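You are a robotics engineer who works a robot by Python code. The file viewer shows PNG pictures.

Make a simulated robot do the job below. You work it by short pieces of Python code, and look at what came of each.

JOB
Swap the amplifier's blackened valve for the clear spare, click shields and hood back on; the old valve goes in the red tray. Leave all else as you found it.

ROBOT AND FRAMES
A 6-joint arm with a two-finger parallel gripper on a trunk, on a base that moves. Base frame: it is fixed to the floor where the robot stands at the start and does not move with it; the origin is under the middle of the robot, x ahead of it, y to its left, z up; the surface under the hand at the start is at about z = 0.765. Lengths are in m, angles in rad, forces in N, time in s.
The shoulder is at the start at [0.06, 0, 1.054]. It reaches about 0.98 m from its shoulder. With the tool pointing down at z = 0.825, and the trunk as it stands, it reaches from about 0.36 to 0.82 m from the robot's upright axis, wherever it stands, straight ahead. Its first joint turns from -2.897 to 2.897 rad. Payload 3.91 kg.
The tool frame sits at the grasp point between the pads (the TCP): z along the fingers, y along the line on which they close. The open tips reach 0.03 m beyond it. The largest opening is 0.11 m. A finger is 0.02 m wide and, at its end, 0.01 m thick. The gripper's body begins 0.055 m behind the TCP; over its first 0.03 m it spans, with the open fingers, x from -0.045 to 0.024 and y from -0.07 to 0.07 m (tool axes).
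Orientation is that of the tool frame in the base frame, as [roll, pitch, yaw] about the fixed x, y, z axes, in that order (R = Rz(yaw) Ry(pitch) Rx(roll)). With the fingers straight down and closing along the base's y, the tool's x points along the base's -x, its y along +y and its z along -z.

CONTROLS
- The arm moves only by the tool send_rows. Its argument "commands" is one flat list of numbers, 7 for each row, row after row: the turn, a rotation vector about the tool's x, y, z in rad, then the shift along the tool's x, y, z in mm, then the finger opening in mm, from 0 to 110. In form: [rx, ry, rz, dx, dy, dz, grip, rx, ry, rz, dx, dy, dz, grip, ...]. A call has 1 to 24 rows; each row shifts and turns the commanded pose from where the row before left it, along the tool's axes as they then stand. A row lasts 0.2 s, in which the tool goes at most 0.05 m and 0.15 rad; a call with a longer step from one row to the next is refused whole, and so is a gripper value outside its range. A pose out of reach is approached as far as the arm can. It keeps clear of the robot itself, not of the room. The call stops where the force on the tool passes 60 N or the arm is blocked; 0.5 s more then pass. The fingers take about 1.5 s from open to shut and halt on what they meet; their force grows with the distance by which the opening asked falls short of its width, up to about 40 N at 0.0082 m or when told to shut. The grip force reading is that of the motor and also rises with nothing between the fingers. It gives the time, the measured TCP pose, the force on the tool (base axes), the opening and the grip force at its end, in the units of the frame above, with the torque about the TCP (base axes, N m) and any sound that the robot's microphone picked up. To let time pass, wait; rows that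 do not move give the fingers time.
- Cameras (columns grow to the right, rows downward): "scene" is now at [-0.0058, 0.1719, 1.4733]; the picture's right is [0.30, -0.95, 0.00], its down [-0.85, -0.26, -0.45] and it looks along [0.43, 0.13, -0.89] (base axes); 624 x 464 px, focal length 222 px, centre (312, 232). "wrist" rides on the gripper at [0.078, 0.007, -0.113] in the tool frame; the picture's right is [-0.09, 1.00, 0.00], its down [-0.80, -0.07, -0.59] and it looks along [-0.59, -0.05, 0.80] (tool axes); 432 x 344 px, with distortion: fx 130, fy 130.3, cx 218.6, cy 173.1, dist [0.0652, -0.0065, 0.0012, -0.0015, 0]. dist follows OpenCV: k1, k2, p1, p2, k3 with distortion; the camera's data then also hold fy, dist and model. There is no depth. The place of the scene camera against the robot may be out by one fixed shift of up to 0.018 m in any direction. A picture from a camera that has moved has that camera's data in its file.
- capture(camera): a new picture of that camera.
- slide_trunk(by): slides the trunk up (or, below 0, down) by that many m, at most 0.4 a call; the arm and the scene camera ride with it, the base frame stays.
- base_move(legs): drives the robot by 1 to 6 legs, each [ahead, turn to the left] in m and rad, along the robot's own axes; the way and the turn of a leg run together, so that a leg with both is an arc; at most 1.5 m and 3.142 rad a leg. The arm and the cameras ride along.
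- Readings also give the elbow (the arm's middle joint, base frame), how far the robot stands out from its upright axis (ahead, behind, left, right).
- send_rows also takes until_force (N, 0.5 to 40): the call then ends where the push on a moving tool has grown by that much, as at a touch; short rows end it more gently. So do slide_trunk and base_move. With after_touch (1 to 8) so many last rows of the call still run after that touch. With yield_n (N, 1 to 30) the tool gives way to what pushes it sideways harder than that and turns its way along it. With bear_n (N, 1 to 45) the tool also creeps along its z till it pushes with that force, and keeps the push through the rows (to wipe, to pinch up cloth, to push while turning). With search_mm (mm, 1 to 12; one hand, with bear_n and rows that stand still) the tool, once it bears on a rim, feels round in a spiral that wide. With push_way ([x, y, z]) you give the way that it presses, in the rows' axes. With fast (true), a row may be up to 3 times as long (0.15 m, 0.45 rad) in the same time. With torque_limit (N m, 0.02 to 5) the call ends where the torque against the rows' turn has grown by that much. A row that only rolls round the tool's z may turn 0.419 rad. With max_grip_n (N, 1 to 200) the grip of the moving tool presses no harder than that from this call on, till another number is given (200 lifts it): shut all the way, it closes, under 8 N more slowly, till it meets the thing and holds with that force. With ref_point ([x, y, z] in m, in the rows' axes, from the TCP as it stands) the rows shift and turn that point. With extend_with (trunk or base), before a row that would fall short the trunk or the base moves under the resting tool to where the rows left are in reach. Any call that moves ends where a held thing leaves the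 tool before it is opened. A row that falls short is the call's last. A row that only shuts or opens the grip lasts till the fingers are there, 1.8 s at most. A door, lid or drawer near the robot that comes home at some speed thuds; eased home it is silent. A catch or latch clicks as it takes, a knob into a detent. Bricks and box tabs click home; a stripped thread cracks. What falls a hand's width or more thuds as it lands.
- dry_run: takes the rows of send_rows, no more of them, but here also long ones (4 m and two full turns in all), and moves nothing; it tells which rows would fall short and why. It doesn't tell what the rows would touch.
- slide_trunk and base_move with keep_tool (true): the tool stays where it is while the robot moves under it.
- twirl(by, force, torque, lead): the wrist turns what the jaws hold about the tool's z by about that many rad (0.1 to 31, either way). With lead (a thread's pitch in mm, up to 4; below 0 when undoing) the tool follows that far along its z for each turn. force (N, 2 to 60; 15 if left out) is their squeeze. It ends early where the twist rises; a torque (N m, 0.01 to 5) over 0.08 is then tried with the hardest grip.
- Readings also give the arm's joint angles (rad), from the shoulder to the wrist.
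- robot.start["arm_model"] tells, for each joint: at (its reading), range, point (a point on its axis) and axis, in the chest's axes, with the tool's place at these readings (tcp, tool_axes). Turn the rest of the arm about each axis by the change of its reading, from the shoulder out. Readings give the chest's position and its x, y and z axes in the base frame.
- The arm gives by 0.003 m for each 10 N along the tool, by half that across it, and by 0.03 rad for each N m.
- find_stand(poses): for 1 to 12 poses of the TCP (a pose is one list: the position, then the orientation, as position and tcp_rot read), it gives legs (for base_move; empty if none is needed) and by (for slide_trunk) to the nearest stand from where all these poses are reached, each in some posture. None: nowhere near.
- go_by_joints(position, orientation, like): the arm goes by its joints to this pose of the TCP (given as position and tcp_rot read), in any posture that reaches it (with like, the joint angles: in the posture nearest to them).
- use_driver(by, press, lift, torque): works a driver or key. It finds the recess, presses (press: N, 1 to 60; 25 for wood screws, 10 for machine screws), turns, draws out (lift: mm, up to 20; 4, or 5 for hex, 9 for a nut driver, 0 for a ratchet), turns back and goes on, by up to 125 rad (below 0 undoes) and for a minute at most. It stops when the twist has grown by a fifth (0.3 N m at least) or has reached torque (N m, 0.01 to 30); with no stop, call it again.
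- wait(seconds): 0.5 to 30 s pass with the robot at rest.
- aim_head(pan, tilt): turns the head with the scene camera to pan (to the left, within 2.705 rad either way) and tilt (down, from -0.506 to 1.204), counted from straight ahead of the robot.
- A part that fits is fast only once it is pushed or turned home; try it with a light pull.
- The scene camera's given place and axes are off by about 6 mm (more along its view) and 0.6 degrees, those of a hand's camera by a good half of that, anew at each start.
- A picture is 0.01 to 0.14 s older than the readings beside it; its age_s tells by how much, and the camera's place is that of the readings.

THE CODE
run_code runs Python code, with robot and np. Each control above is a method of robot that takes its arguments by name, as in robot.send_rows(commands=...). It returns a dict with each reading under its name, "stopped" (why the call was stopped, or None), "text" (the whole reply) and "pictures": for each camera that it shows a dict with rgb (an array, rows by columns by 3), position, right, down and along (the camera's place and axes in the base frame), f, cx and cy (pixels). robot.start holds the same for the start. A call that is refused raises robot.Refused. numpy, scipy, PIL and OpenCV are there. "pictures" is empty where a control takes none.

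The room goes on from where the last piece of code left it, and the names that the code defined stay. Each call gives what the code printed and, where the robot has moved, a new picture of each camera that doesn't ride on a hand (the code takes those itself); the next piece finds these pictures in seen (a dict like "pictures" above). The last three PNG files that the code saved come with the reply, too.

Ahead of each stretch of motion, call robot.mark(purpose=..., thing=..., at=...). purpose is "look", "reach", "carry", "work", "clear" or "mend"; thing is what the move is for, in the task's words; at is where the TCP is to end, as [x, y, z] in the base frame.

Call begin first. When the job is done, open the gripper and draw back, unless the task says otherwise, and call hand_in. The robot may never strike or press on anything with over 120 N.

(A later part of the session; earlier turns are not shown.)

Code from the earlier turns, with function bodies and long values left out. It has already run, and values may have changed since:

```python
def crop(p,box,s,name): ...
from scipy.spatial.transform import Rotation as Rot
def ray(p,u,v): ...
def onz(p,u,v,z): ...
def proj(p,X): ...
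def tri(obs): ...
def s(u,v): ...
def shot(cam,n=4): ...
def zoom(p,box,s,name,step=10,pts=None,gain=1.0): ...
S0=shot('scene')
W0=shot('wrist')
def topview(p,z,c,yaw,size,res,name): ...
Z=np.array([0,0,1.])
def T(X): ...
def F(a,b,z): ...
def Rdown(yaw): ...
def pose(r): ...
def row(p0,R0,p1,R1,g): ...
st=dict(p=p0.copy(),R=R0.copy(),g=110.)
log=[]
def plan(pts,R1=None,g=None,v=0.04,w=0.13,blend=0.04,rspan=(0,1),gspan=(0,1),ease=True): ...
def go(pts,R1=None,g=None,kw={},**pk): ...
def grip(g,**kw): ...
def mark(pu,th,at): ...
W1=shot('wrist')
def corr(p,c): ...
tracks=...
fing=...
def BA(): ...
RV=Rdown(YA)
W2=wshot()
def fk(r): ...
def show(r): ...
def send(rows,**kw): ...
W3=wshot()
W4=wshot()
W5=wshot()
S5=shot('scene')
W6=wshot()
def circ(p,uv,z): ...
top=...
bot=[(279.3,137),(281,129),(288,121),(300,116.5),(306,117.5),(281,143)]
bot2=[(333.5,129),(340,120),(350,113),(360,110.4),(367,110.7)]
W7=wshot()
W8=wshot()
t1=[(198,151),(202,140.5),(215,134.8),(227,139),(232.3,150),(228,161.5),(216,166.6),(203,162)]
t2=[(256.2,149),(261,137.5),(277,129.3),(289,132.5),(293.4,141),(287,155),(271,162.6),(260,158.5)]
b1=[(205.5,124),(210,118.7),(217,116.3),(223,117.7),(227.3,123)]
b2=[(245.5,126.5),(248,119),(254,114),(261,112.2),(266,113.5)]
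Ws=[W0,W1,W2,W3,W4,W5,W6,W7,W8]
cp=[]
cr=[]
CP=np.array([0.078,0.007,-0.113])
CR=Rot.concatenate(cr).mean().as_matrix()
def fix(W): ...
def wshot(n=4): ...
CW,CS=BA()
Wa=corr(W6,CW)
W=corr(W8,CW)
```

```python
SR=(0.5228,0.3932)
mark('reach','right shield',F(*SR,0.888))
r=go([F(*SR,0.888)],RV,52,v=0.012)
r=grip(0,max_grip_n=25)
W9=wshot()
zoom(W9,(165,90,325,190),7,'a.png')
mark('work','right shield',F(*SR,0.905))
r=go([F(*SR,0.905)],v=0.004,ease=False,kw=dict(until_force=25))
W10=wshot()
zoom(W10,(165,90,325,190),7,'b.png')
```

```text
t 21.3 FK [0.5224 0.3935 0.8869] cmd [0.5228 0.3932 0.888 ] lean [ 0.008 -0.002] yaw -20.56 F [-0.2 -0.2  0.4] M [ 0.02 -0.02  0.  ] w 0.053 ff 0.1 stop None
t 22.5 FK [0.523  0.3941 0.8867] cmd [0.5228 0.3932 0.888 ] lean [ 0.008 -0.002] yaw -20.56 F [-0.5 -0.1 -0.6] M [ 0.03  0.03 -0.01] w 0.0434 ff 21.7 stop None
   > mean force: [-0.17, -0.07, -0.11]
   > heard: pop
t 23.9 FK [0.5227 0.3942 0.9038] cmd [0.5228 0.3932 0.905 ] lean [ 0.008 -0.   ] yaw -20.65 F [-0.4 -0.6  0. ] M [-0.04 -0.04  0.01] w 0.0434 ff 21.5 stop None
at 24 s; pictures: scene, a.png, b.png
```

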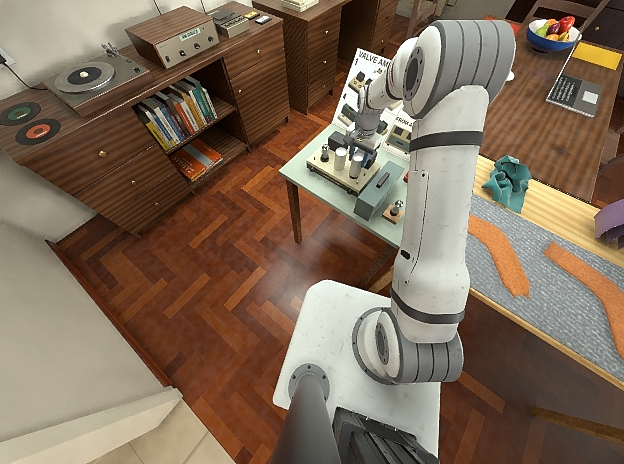

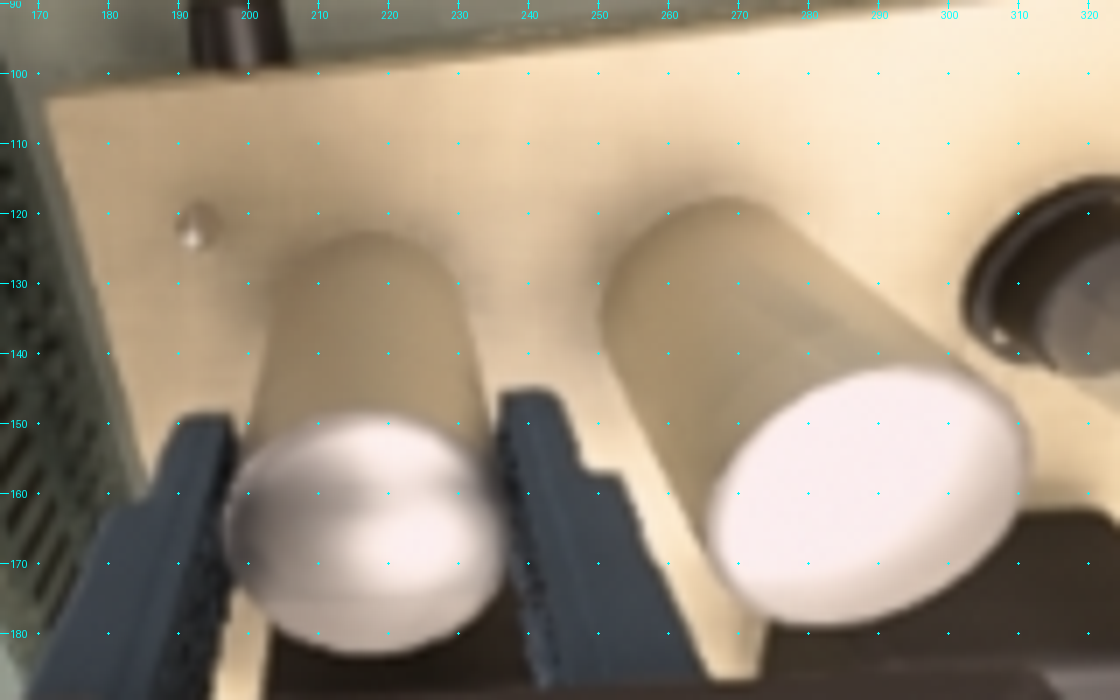

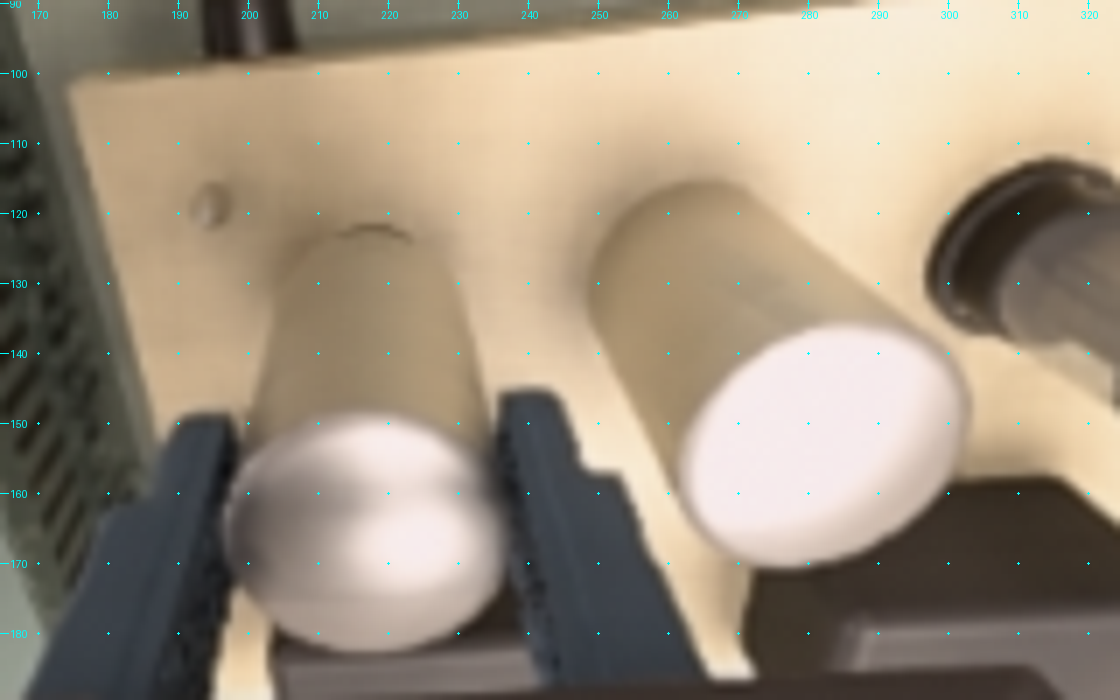

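```python
mark('carry','right shield',F(*SR,0.982))
r=go([F(*SR,0.982)],v=0.016)
W11=wshot();S11=shot('scene')
zoom(W11,(165,70,325,170),7,'a.png')
zoom(S11,(300,115,390,200),12,'b.png')
```

```text
t 25.6 FK [0.5223 0.3937 0.9806] cmd [0.5228 0.3932 0.982 ] lean [ 0.007 -0.002] yaw -20.58 F [ 0.2  0.4 -0.5] M [ 0.01 -0.01 -0.01] w 0.0434 ff 21.8 stop None
at 26 s; pictures: scene, a.png, b.png
```

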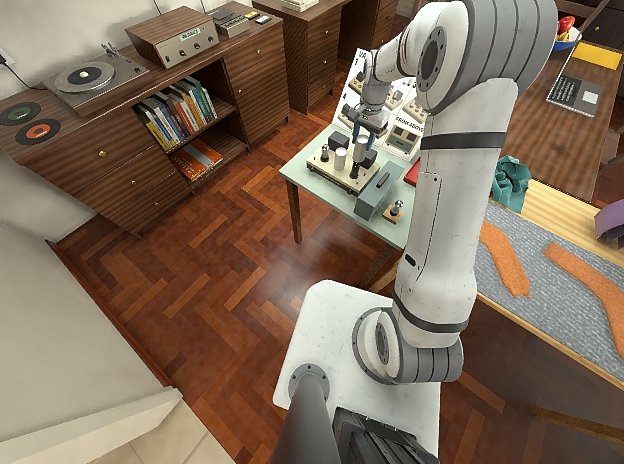

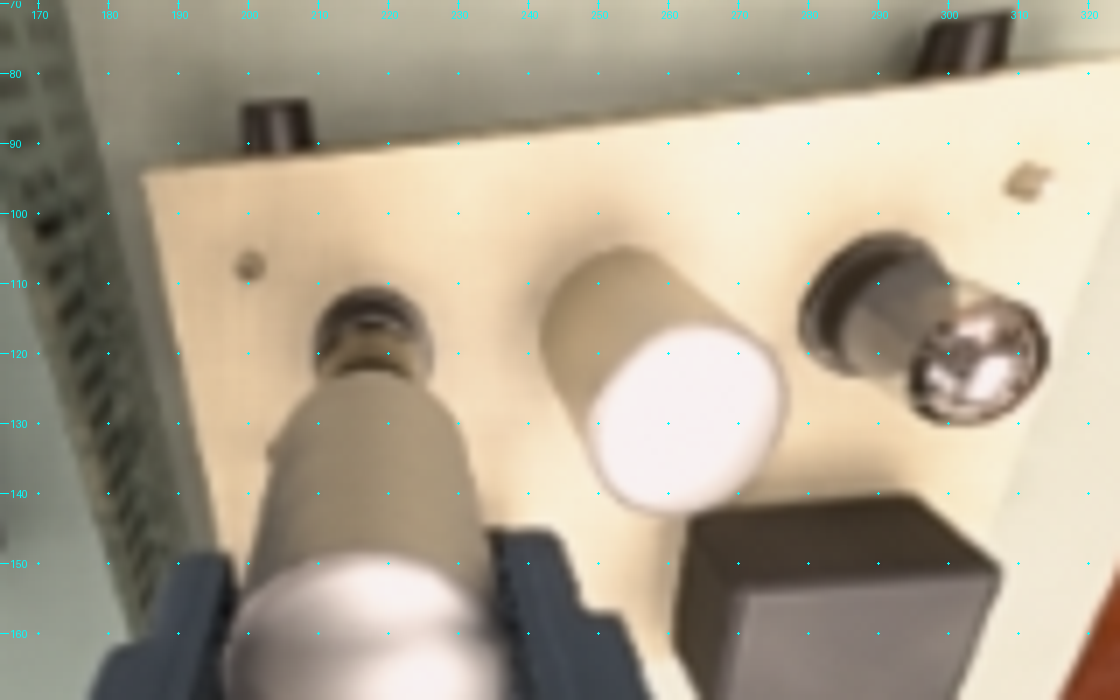

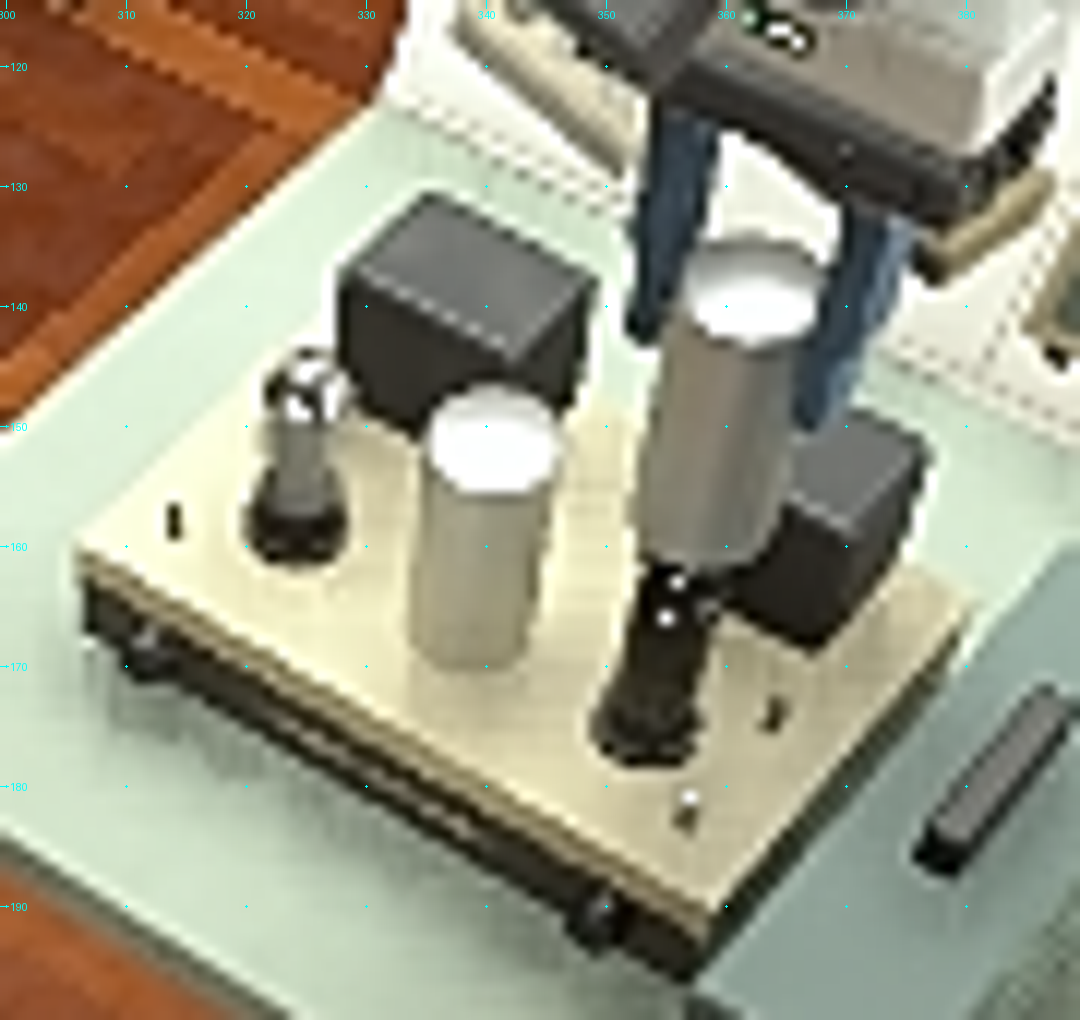

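```python
SP=(0.429,0.425)
mark('carry','right shield',F(*SP,0.837))
r=go([F(*SP,0.985),F(*SP,0.848)],RV,v=0.028,blend=0.04)
W12=wshot()
r=go([F(*SP,0.828)],v=0.002,ease=False,kw=dict(until_force=2))
W13=wshot();S13=shot('scene')
zoom(W13,(130,60,310,200),6,'a.png')
zoom(S13,(290,115,390,215),10,'b.png')
```

```text
t 28.0 FK [0.4284 0.4249 0.8459] cmd [0.429 0.425 0.848] lean [ 0.007 -0.001] yaw -20.63 F [-0.7 -0.2 -0.6] M [-0.02 -0.01 -0.04] w 0.0434 ff 21.9 stop None
t 30.0 FK [0.4294 0.4261 0.8368] cmd [0.4294 0.4261 0.8368] lean [0.008 0.   ] yaw -20.62 F [ 0.1 -0.3  1.2] M [ 0.04 -0.02  0.01] w 0.0434 ff 21.3 stop stopped in row 7: the force on the tool changed by as much as was asked; the commanded pose now lies on the row's line, as far along as the tool got
   > stopped in row 7: the force on the tool changed by as much as was asked; the commanded pose now lies on the row's line, as far along as the tool got
at 30 s; pictures: scene, a.png, b.png
```

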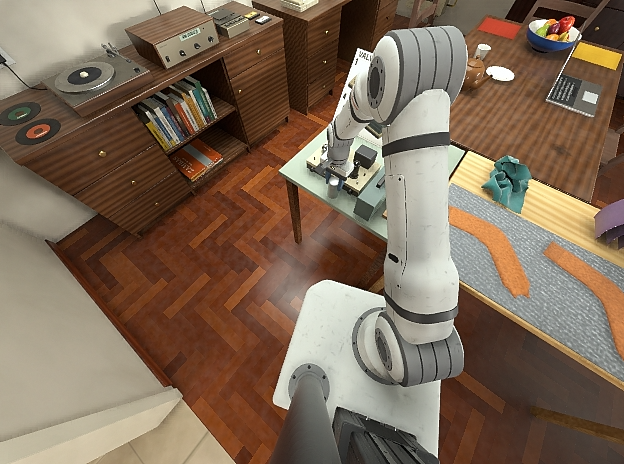

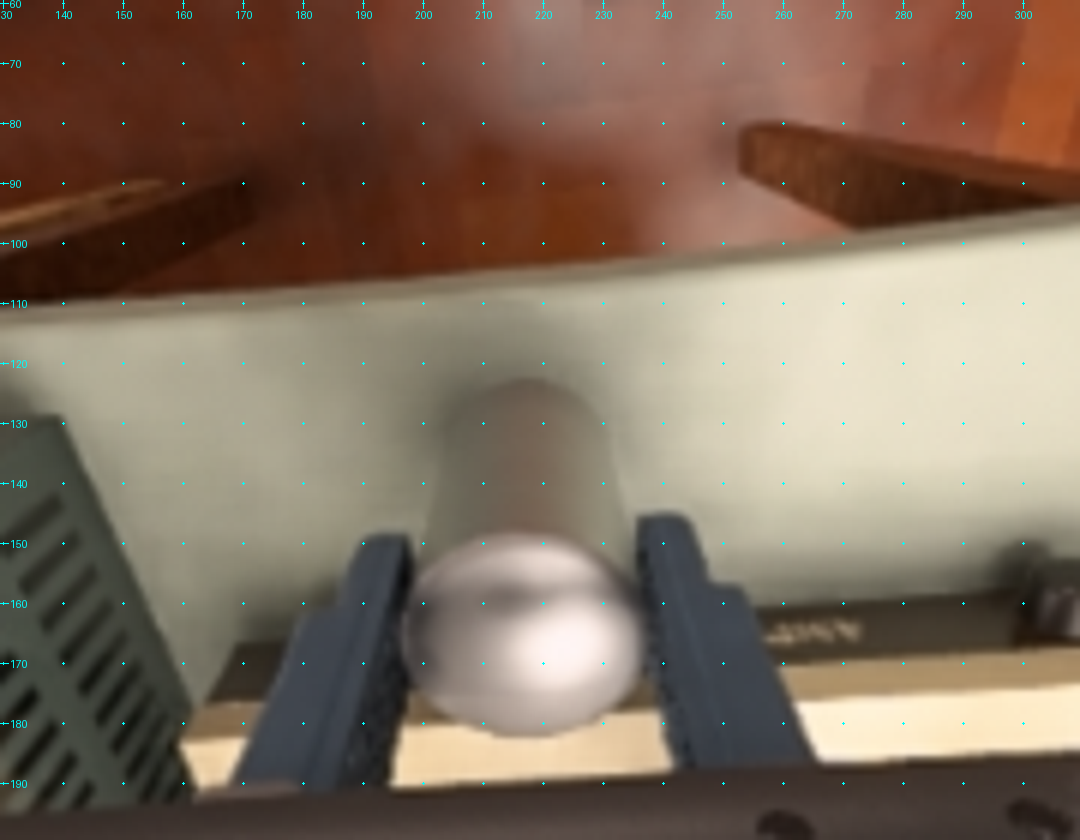

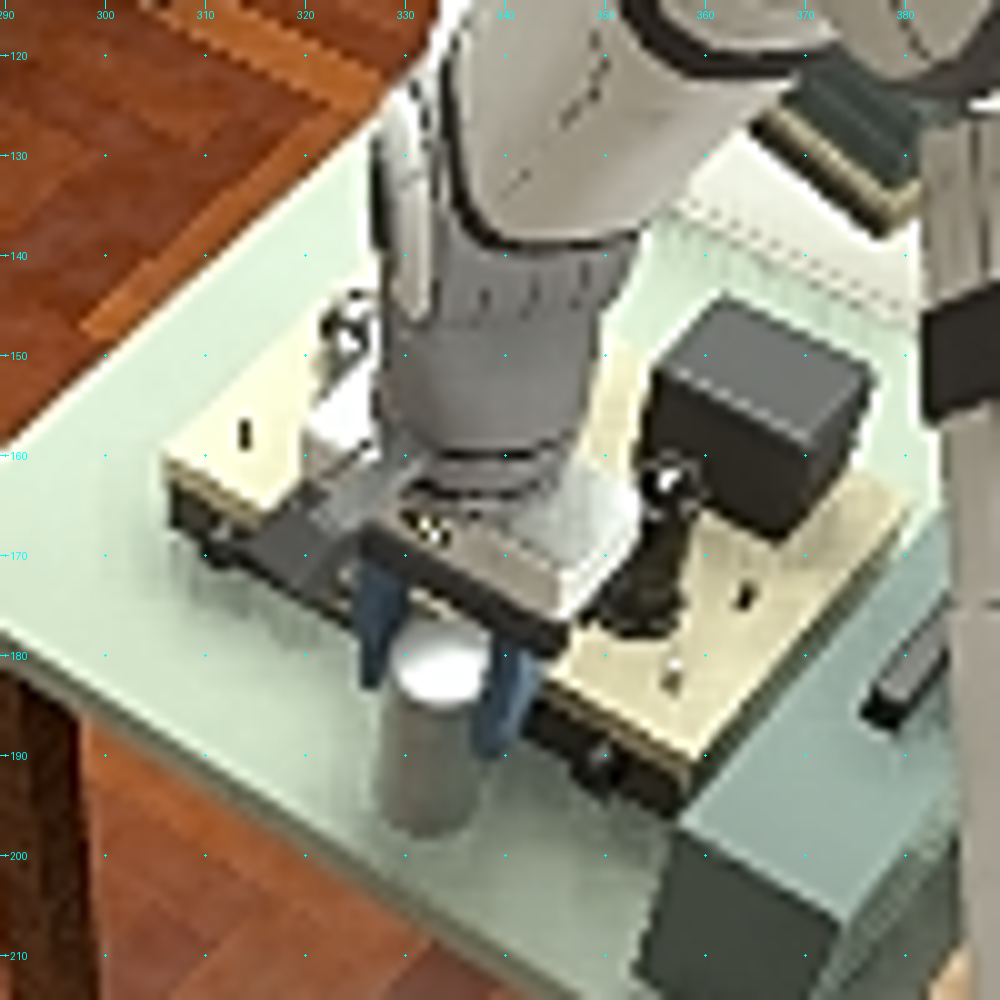

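```python
mark('clear','right shield',F(*SP,0.837))
r=grip(55)
W14=wshot()
mark('reach','blackened valve',F(0.5228,0.3938,0.92))
a,b,_=T(st['p'])
r=go([F(a,b,0.94),F(0.5228,0.3938,0.94),F(0.5228,0.3938,0.92)],RV,46,v=0.03,blend=0.035,gspan=(0.4,1))
W15=wshot()
zoom(W15,(150,10,350,190),6,'a.png')
zoom(W15,(185,110,250,175),14,'b.png',step=5,gain=1.5)
```

```text
t 30.5 FK [0.4292 0.4258 0.8356] cmd [0.4294 0.4261 0.8368] lean [ 0.007 -0.001] yaw -20.62 F [-0.4 -0.3 -0.9] M [-0.01 -0.01  0.03] w 0.0549 ff 0.1 stop None
   > mean force: [-0.3, -0.17, 0.13]
t 32.9 FK [0.5232 0.3928 0.9195] cmd [0.5228 0.3938 0.92  ] lean [-0.006 -0.001] yaw -20.68 F [-0.9 -0.7 -0.2] M [0.04 0.04 0.  ] w 0.0451 ff 0.0 stop None
at 33 s; pictures: scene, a.png, b.png
```

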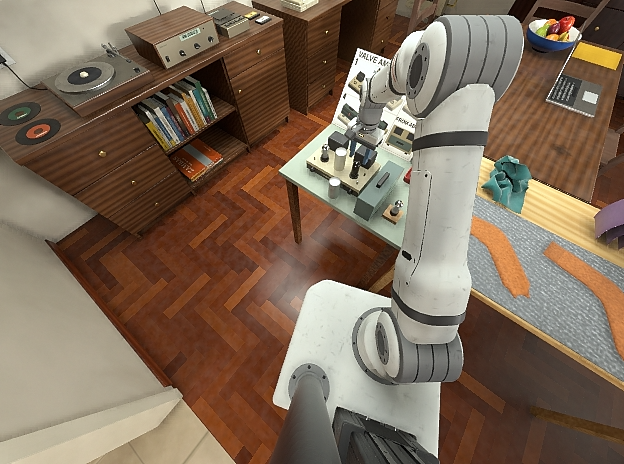

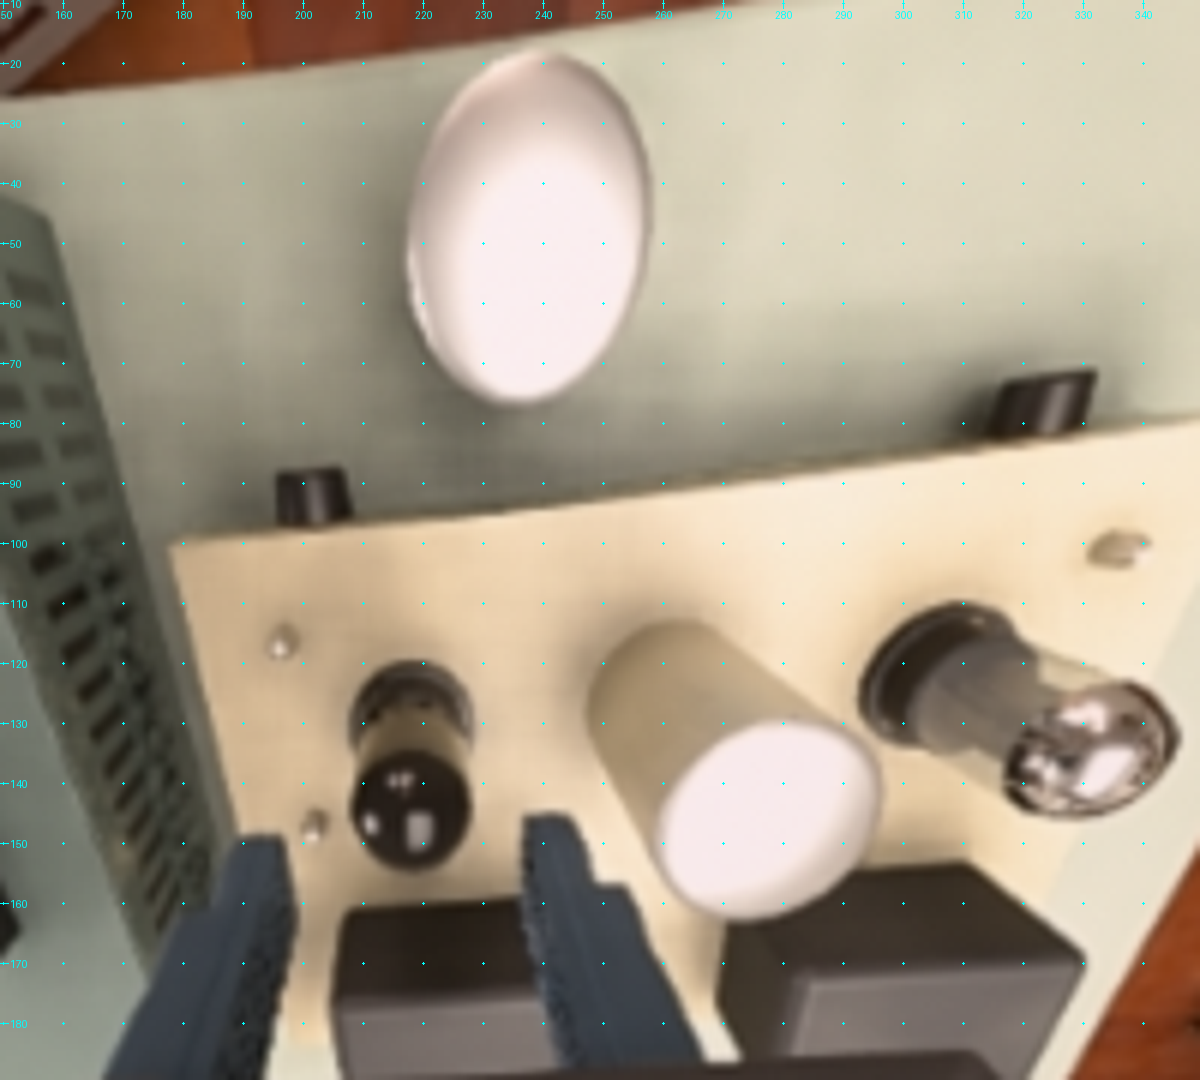

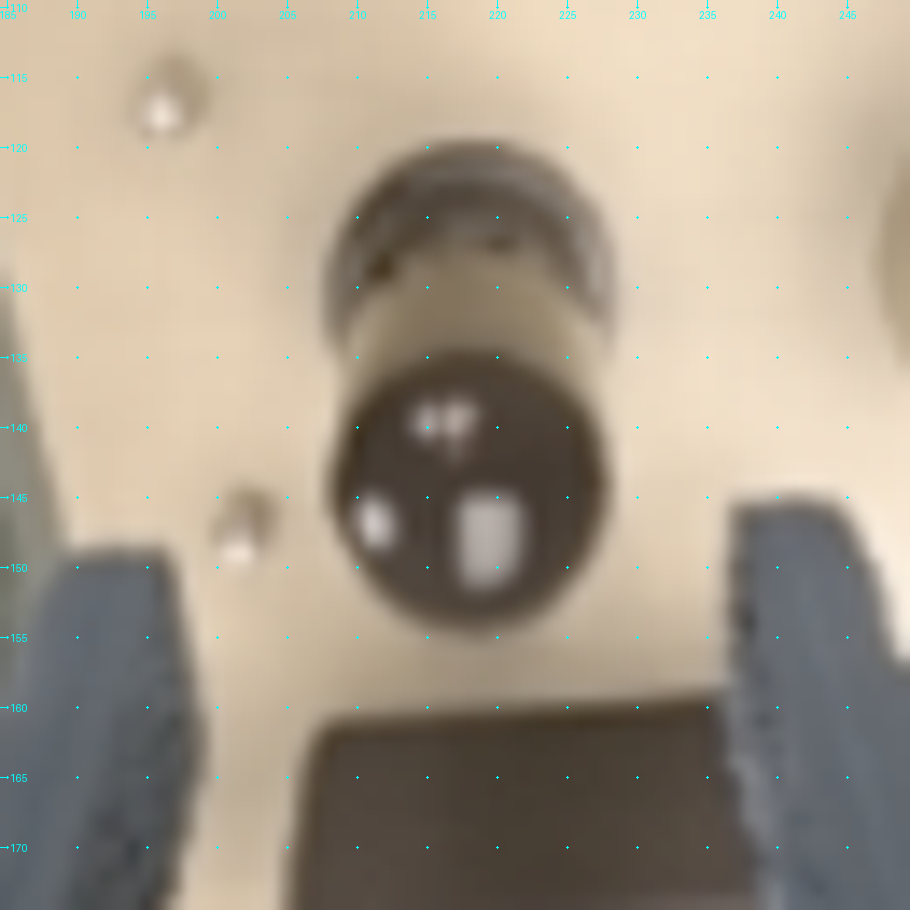

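```python
W=corr(W15,CW)
for z in (.86,.865,.87): print(z,T(onz(W,218,144.6,z)),T(onz(corr(S13,CS),356.4,162.8,z)))
for z in (.8,.803): print(circ(W,[(207.6,130),(210,123.5),(218,119.4),(225,122),(228.4,129)],z))
VR=(0.5228,0.3942)
mark('reach','blackened valve',F(*VR,0.866))
r=go([F(*VR,0.866)],RV,42,v=0.016)
W16=wshot()
zoom(W16,(180,110,255,190),12,'a.png',step=5,gain=1.5)
r=grip(0,max_grip_n=18)
W17=wshot()
zoom(W17,(180,110,255,190),12,'b.png',step=5,gain=1.5)
```

```text
0.86 [0.5237 0.3936 0.86  ] [0.5314 0.3963 0.86  ]
0.865 [0.5215 0.3938 0.865 ] [0.5266 0.3944 0.865 ]
0.87 [0.5193 0.394  0.87  ] [0.5218 0.3925 0.87  ]
(array([0.5237, 0.3936, 0.0185]), np.float64(0.00013343006858297806))
(array([0.5227, 0.3937, 0.0183]), np.float64(0.00013170707363824305))
t 34.6 FK [0.5237 0.3937 0.8654] cmd [0.5228 0.3942 0.866 ] lean [-0.006 -0.002] yaw -20.75 F [-0.7  0.3 -0.7] M [0.01 0.03 0.  ] w 0.0421 ff 0.0 stop None
t 36.0 FK [0.5234 0.3937 0.8656] cmd [0.5228 0.3942 0.866 ] lean [-0.006 -0.002] yaw -20.75 F [-0.  -0.4  1.5] M [-0.02 -0.01  0.01] w 0.0282 ff 15.8 stop None
   > mean force: [-0.12, 0.17, 0.14]
at 36 s; pictures: scene, a.png, b.png
```

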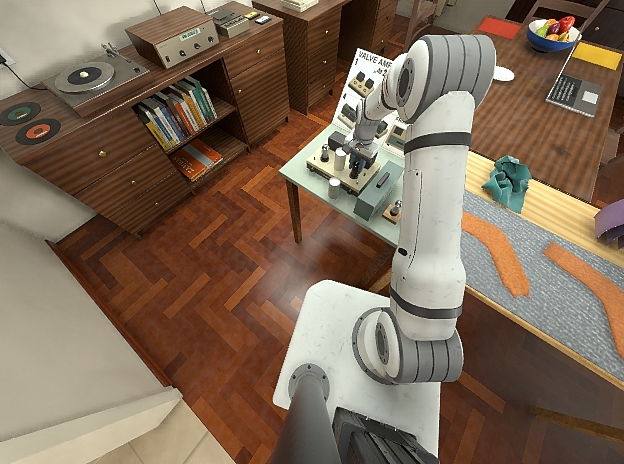

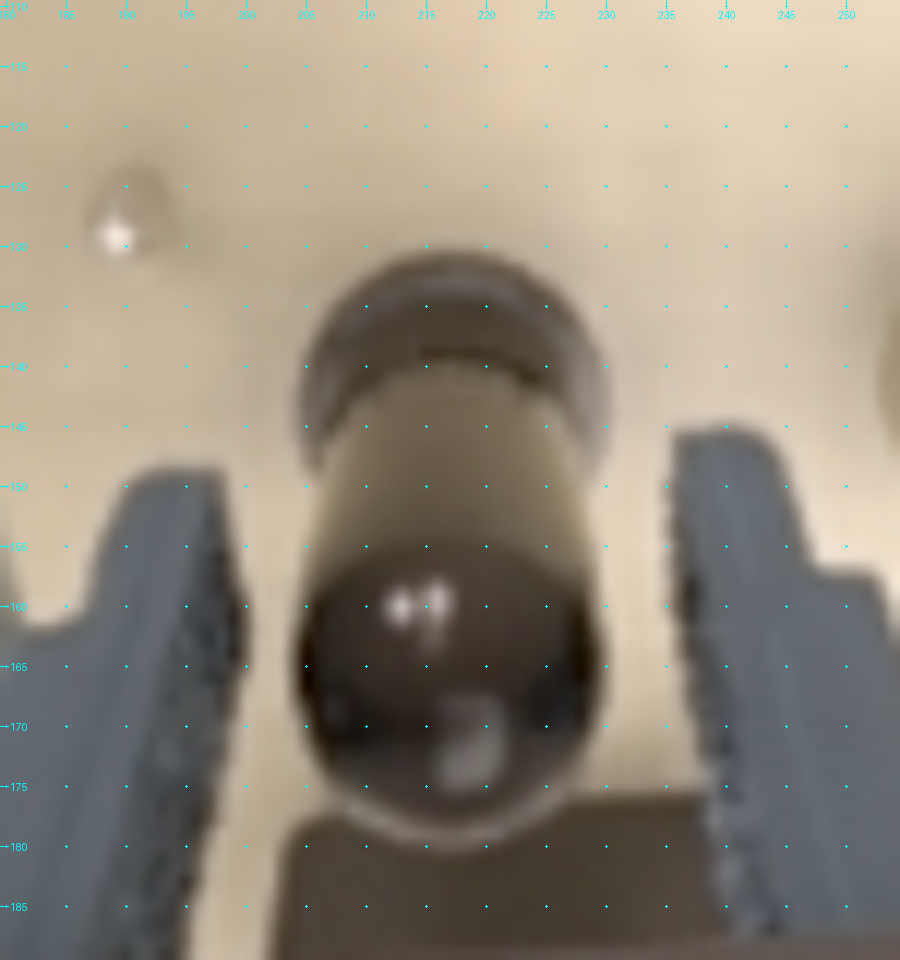

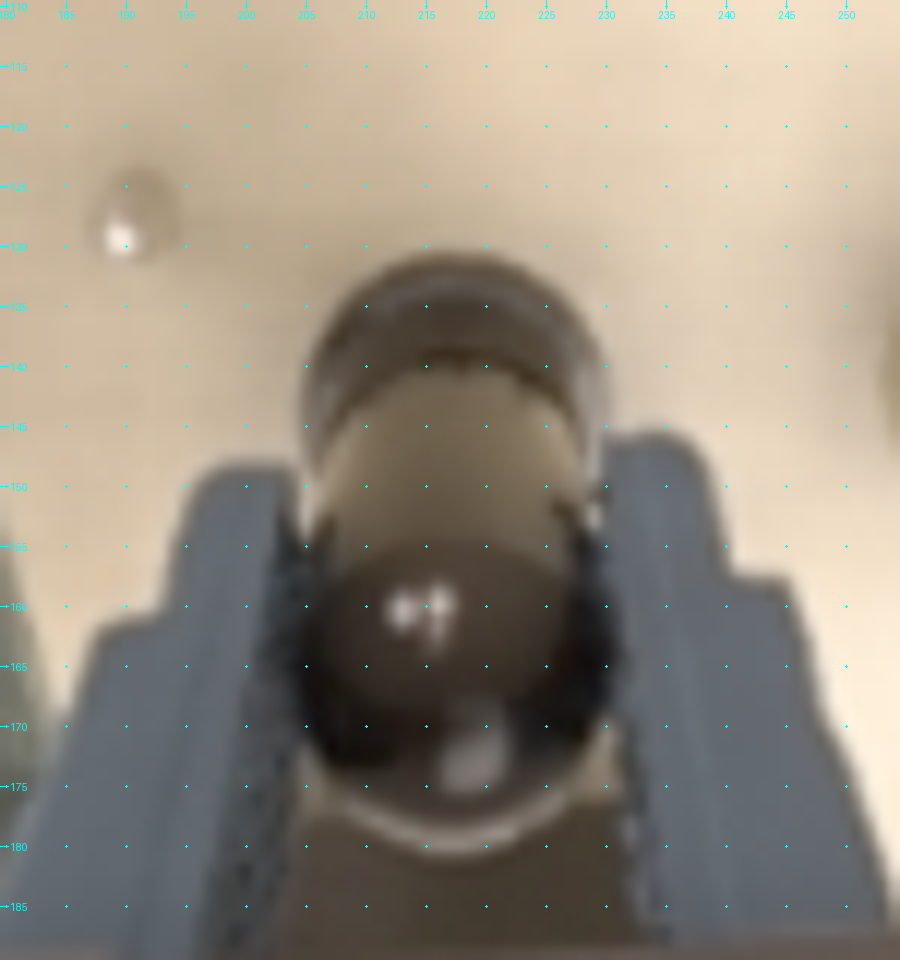

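```python
VALVE=fk(r)
mark('work','blackened valve',F(*VR,0.895))
r=go([F(*VR,0.895)],v=0.004,ease=False,kw=dict(until_force=25))
W18=wshot();S18=shot('scene')
zoom(W18,(180,110,255,190),12,'a.png',step=5,gain=1.5)
zoom(S18,(325,130,385,195),14,'b.png')
S=corr(S0,CS)
for z in (.75,.775): print([T(onz(S,*uv,z)) for uv in ((402,177.5),(428.5,190.5),(445,167.5),(419.5,155.5))])
print([T(onz(S,*uv,.75)) for uv in ((403,180.5),(427.5,193),(408.5,161),(332,124))])
```

```text
t 38.0 FK [0.5233 0.3936 0.8945] cmd [0.5228 0.3942 0.895 ] lean [-0.006 -0.002] yaw -20.74 F [ 0.1  0.9 -0.1] M [-0.    0.01  0.04] w 0.0282 ff 15.5 stop None
   > heard: pop
[array([0.6836, 0.2379, 0.75  ]), array([0.6876, 0.1185, 0.75  ]), array([0.8515, 0.1132, 0.75  ]), array([0.8502, 0.234 , 0.75  ])]
[array([0.6582, 0.2351, 0.775 ]), array([0.6621, 0.1197, 0.775 ]), array([0.8204, 0.1146, 0.775 ]), array([0.8191, 0.2313, 0.775 ])]
[array([0.6712, 0.2269, 0.75  ]), array([0.673 , 0.1164, 0.75  ]), array([0.7884, 0.2586, 0.75  ]), array([0.7832, 0.6748, 0.75  ])]
at 38 s; pictures: scene, a.png, b.png
```

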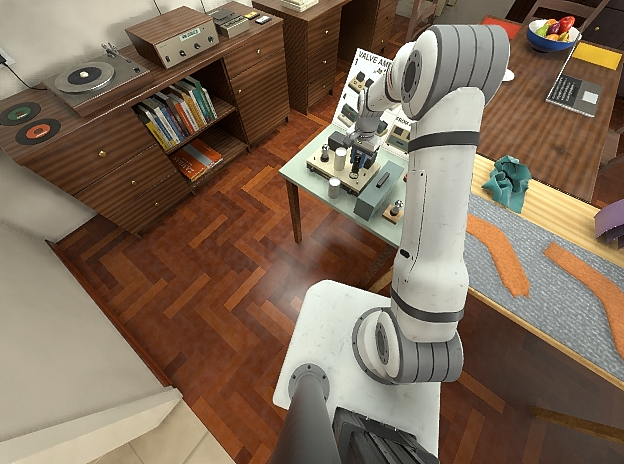

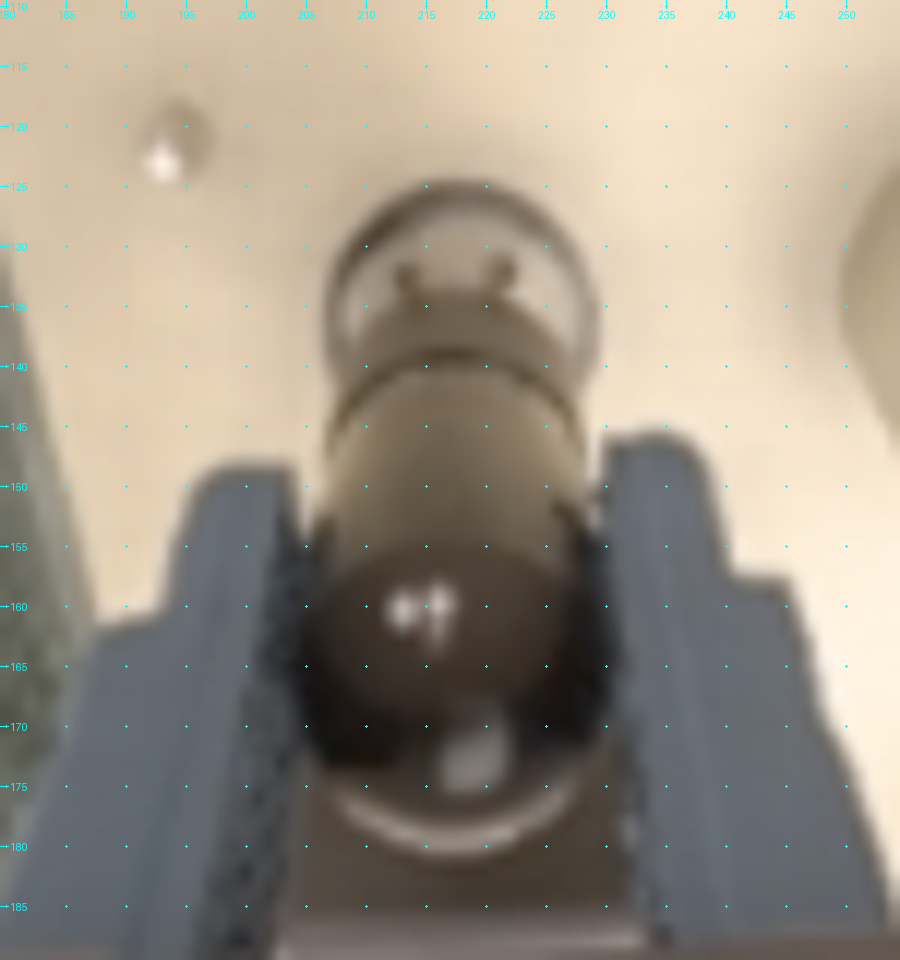

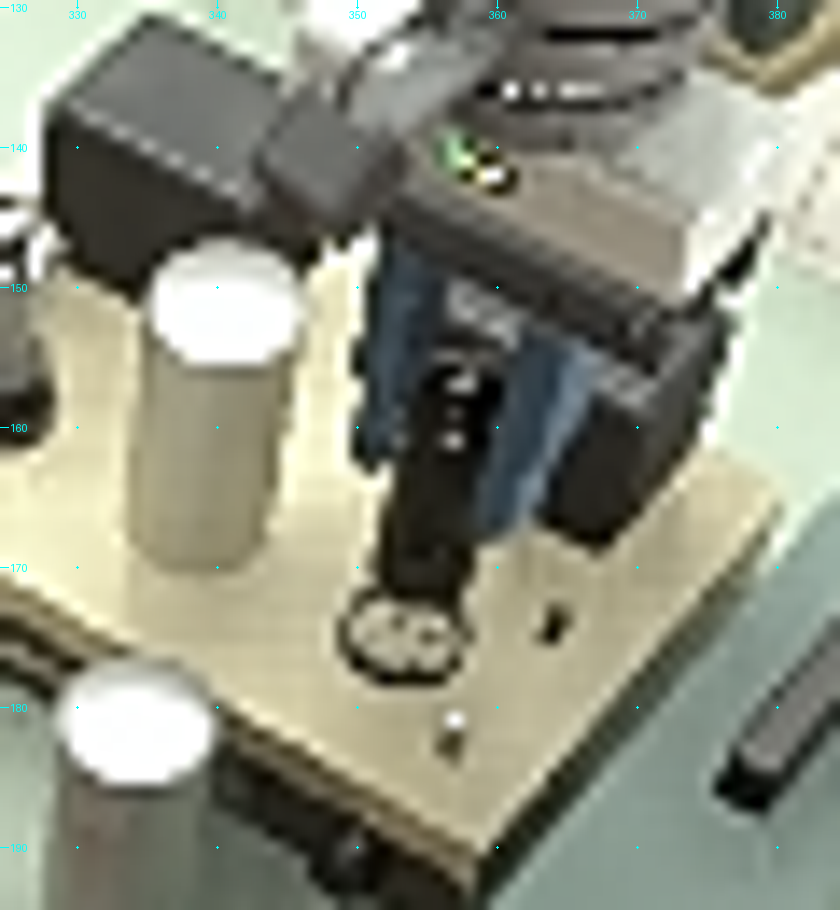

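```python
TP=(0.722,0.173)
mark('carry','blackened valve',F(*TP,0.819))
r=go([F(*VR,0.975),F(*TP,0.965),F(*TP,0.845)],RV,v=0.038,blend=0.05)
W19=wshot();S19=shot('scene')
zoom(W19,(100,0,400,200),4,'a.png',step=20)
zoom(S19,(380,120,460,200),11,'b.png')
```

```text
t 41.3 FK [0.7216 0.1712 0.843 ] cmd [0.722 0.173 0.845] lean [-0.007 -0.003] yaw -20.73 F [ 0.4  0.  -0.3] M [-0.01 -0.    0.01] w 0.0282 ff 15.0 stop None
at 41 s; pictures: scene, a.png, b.png
```

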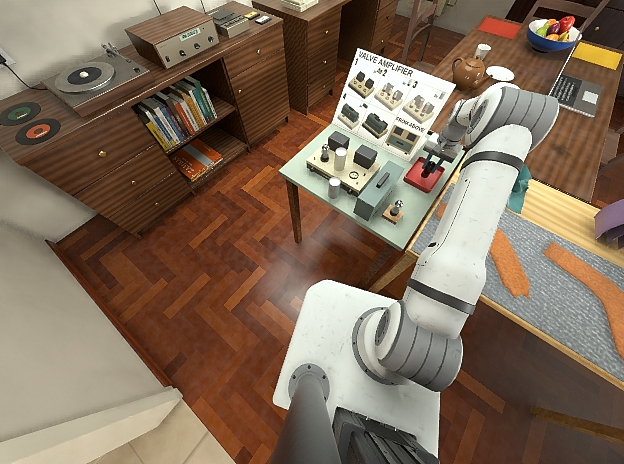

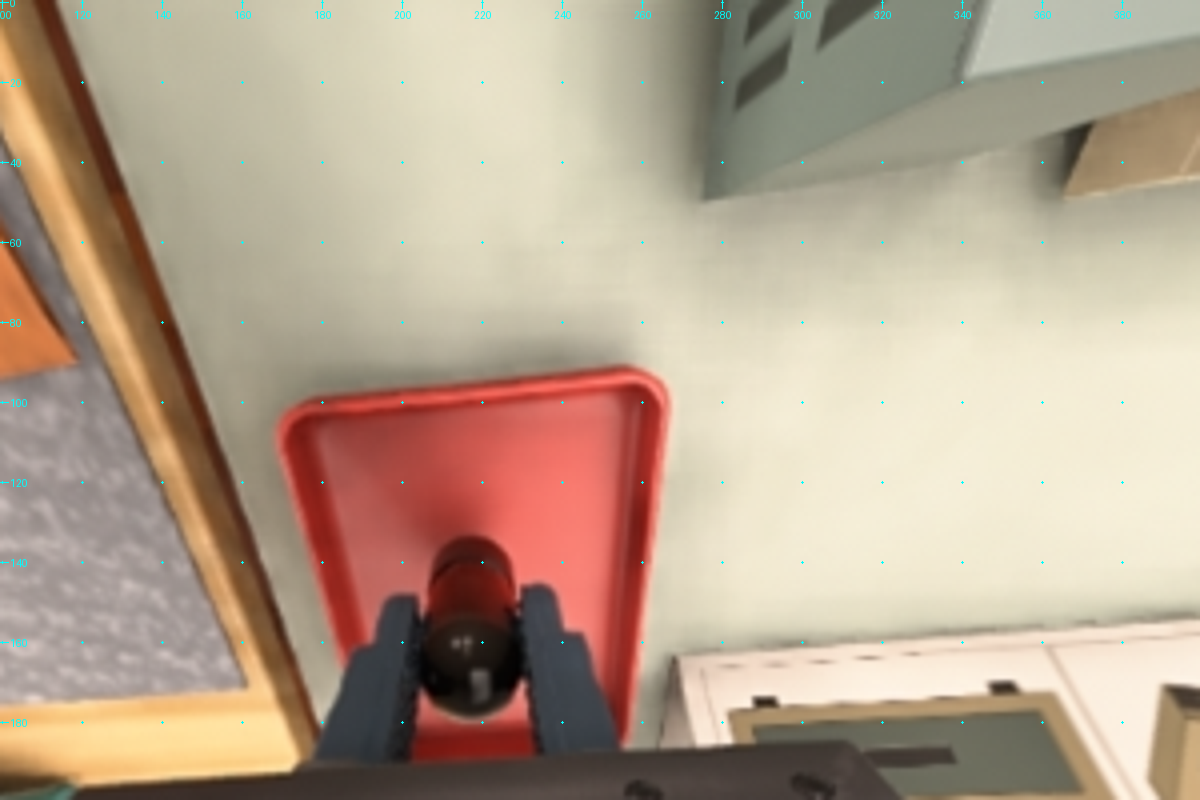

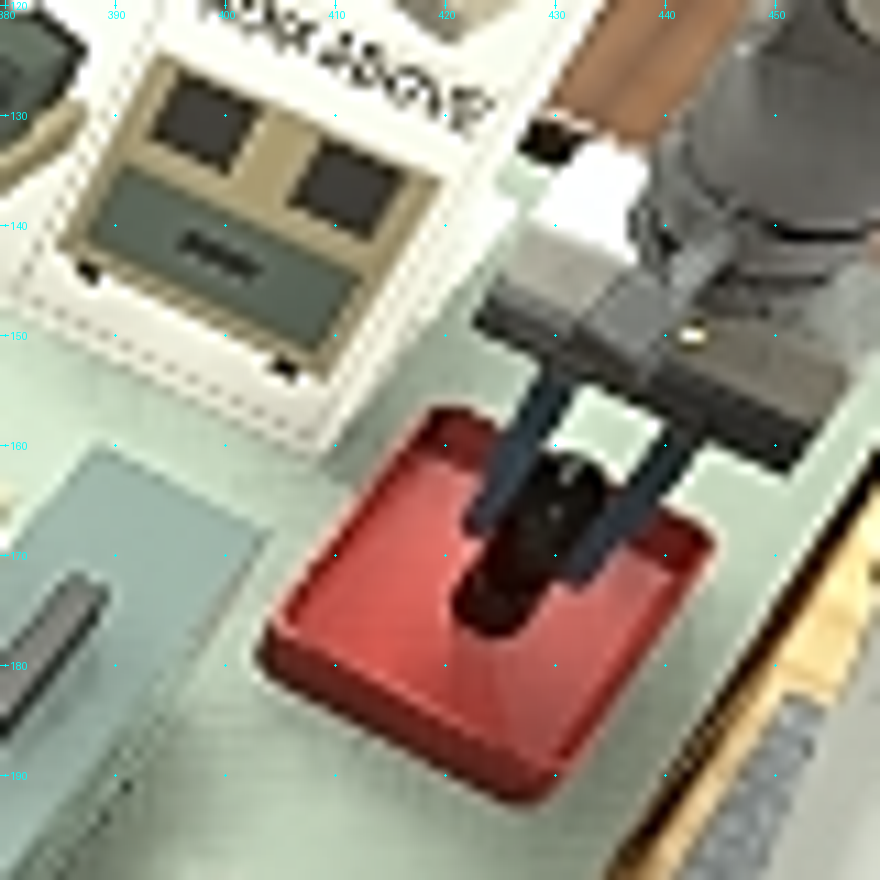

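```python
def down(steps,g=0,**kw):
    p0=st['p'].copy();R0=st['R'].copy()
    d=R0.T@(-Z)
    r=send([[0,0,0,*(d*s),g] for s in steps],**kw)
    if r['stopped'] and 'bear_n' not in kw:
        p0[2]=fk(r)[0][2];st['p']=p0;st['R']=R0
    return r
r=down([5,5,4,3]+[2]*10,until_force=2)
W20=wshot()
zoom(W20,(160,90,290,200),8,'a.png')
```

```text
t 42.8 FK [0.7224 0.1714 0.8309] cmd [0.7224 0.1714 0.8309] lean [-0.006 -0.003] yaw -20.73 F [-0.4 -0.8  0.3] M [ 0.01  0.03 -0.01] w 0.0282 ff 15.8 stop stopped in row 5: the force on the tool changed by as much as was asked; the commanded pose now lies on the row's line, as far along as the tool got
   > stopped in row 5: the force on the tool changed by as much as was asked; the commanded pose now lies on the row's line, as far along as the tool got
at 43 s; pictures: scene, a.png
```

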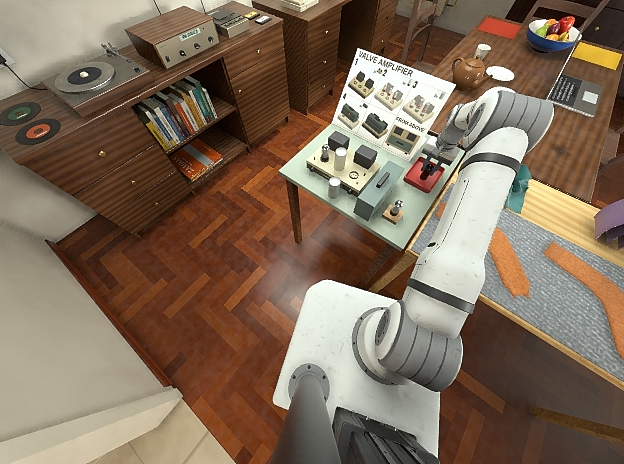

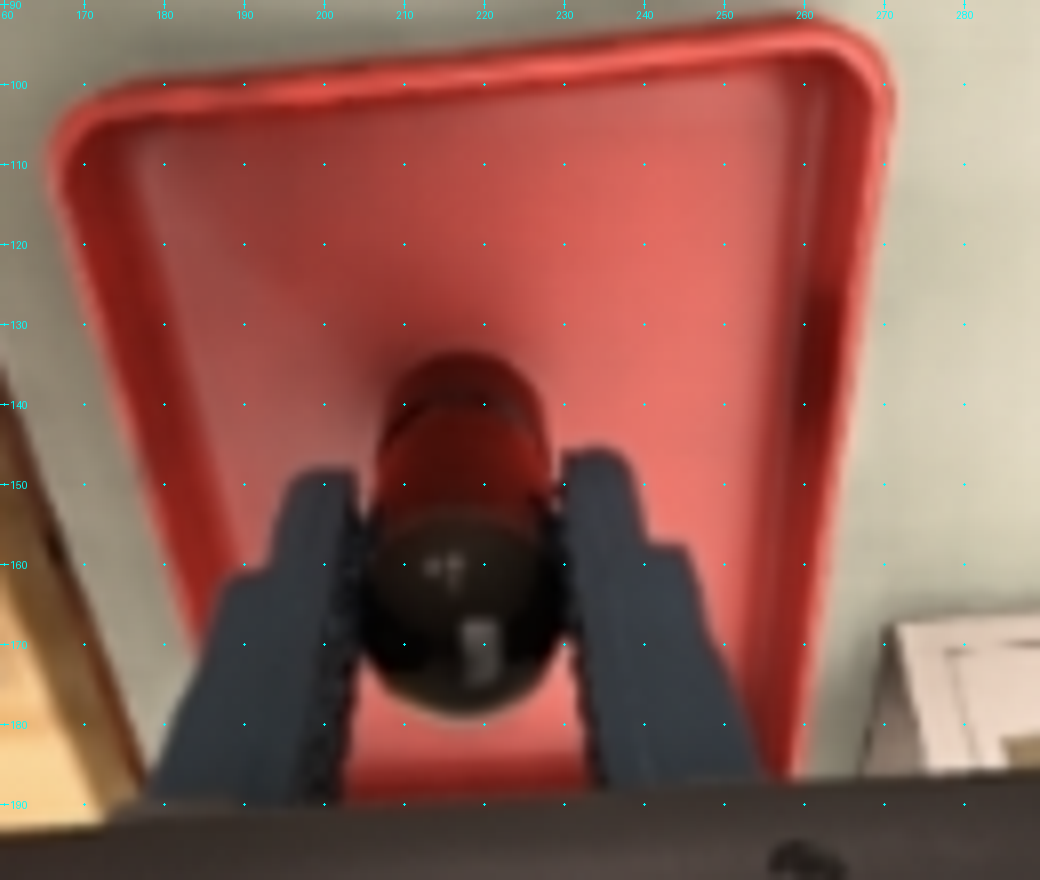

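```python
r=robot.wait(seconds=1.0);show(r)
S20=shot('scene')
zoom(S20,(395,145,450,198),16,'a.png',step=5,gain=1.5)
Wa=corr(W19,CW);Wb=corr(W20,CW);S=corr(S20,CS)
print(T(tri([(Wb,271.5,167.5),(Wa,268.5,163.5),(S,408.5,161)])[0]))
for z in (.75,.755,.76,.765,.77): print(z,circ(Wb,[(208.5,139.5),(212,135.3),(217.5,133.3),(223,135),(226.5,139)],z)[0])
zoom(W20,(190,115,245,160),16,'b.png',step=5,gain=2)
```

```text
t 43.8 FK [0.7223 0.1717 0.8309] cmd [0.722  0.173  0.8309] lean [-0.006 -0.001] yaw -20.80 F [ 0.2 -0.3 -0.3] M [ 0.02 -0.02 -0.02] w 0.0282 ff 15.5 stop None
   > mean force: [0.01, -0.08, -0.15]
[0.777  0.257  0.7594]
0.75 [0.7296 0.1708 0.0152]
0.755 [0.7275 0.1711 0.0148]
0.76 [0.7253 0.1713 0.0144]
0.765 [0.7232 0.1716 0.014 ]
0.77 [0.7211 0.1718 0.0136]
at 44 s; pictures: scene, a.png, b.png
```

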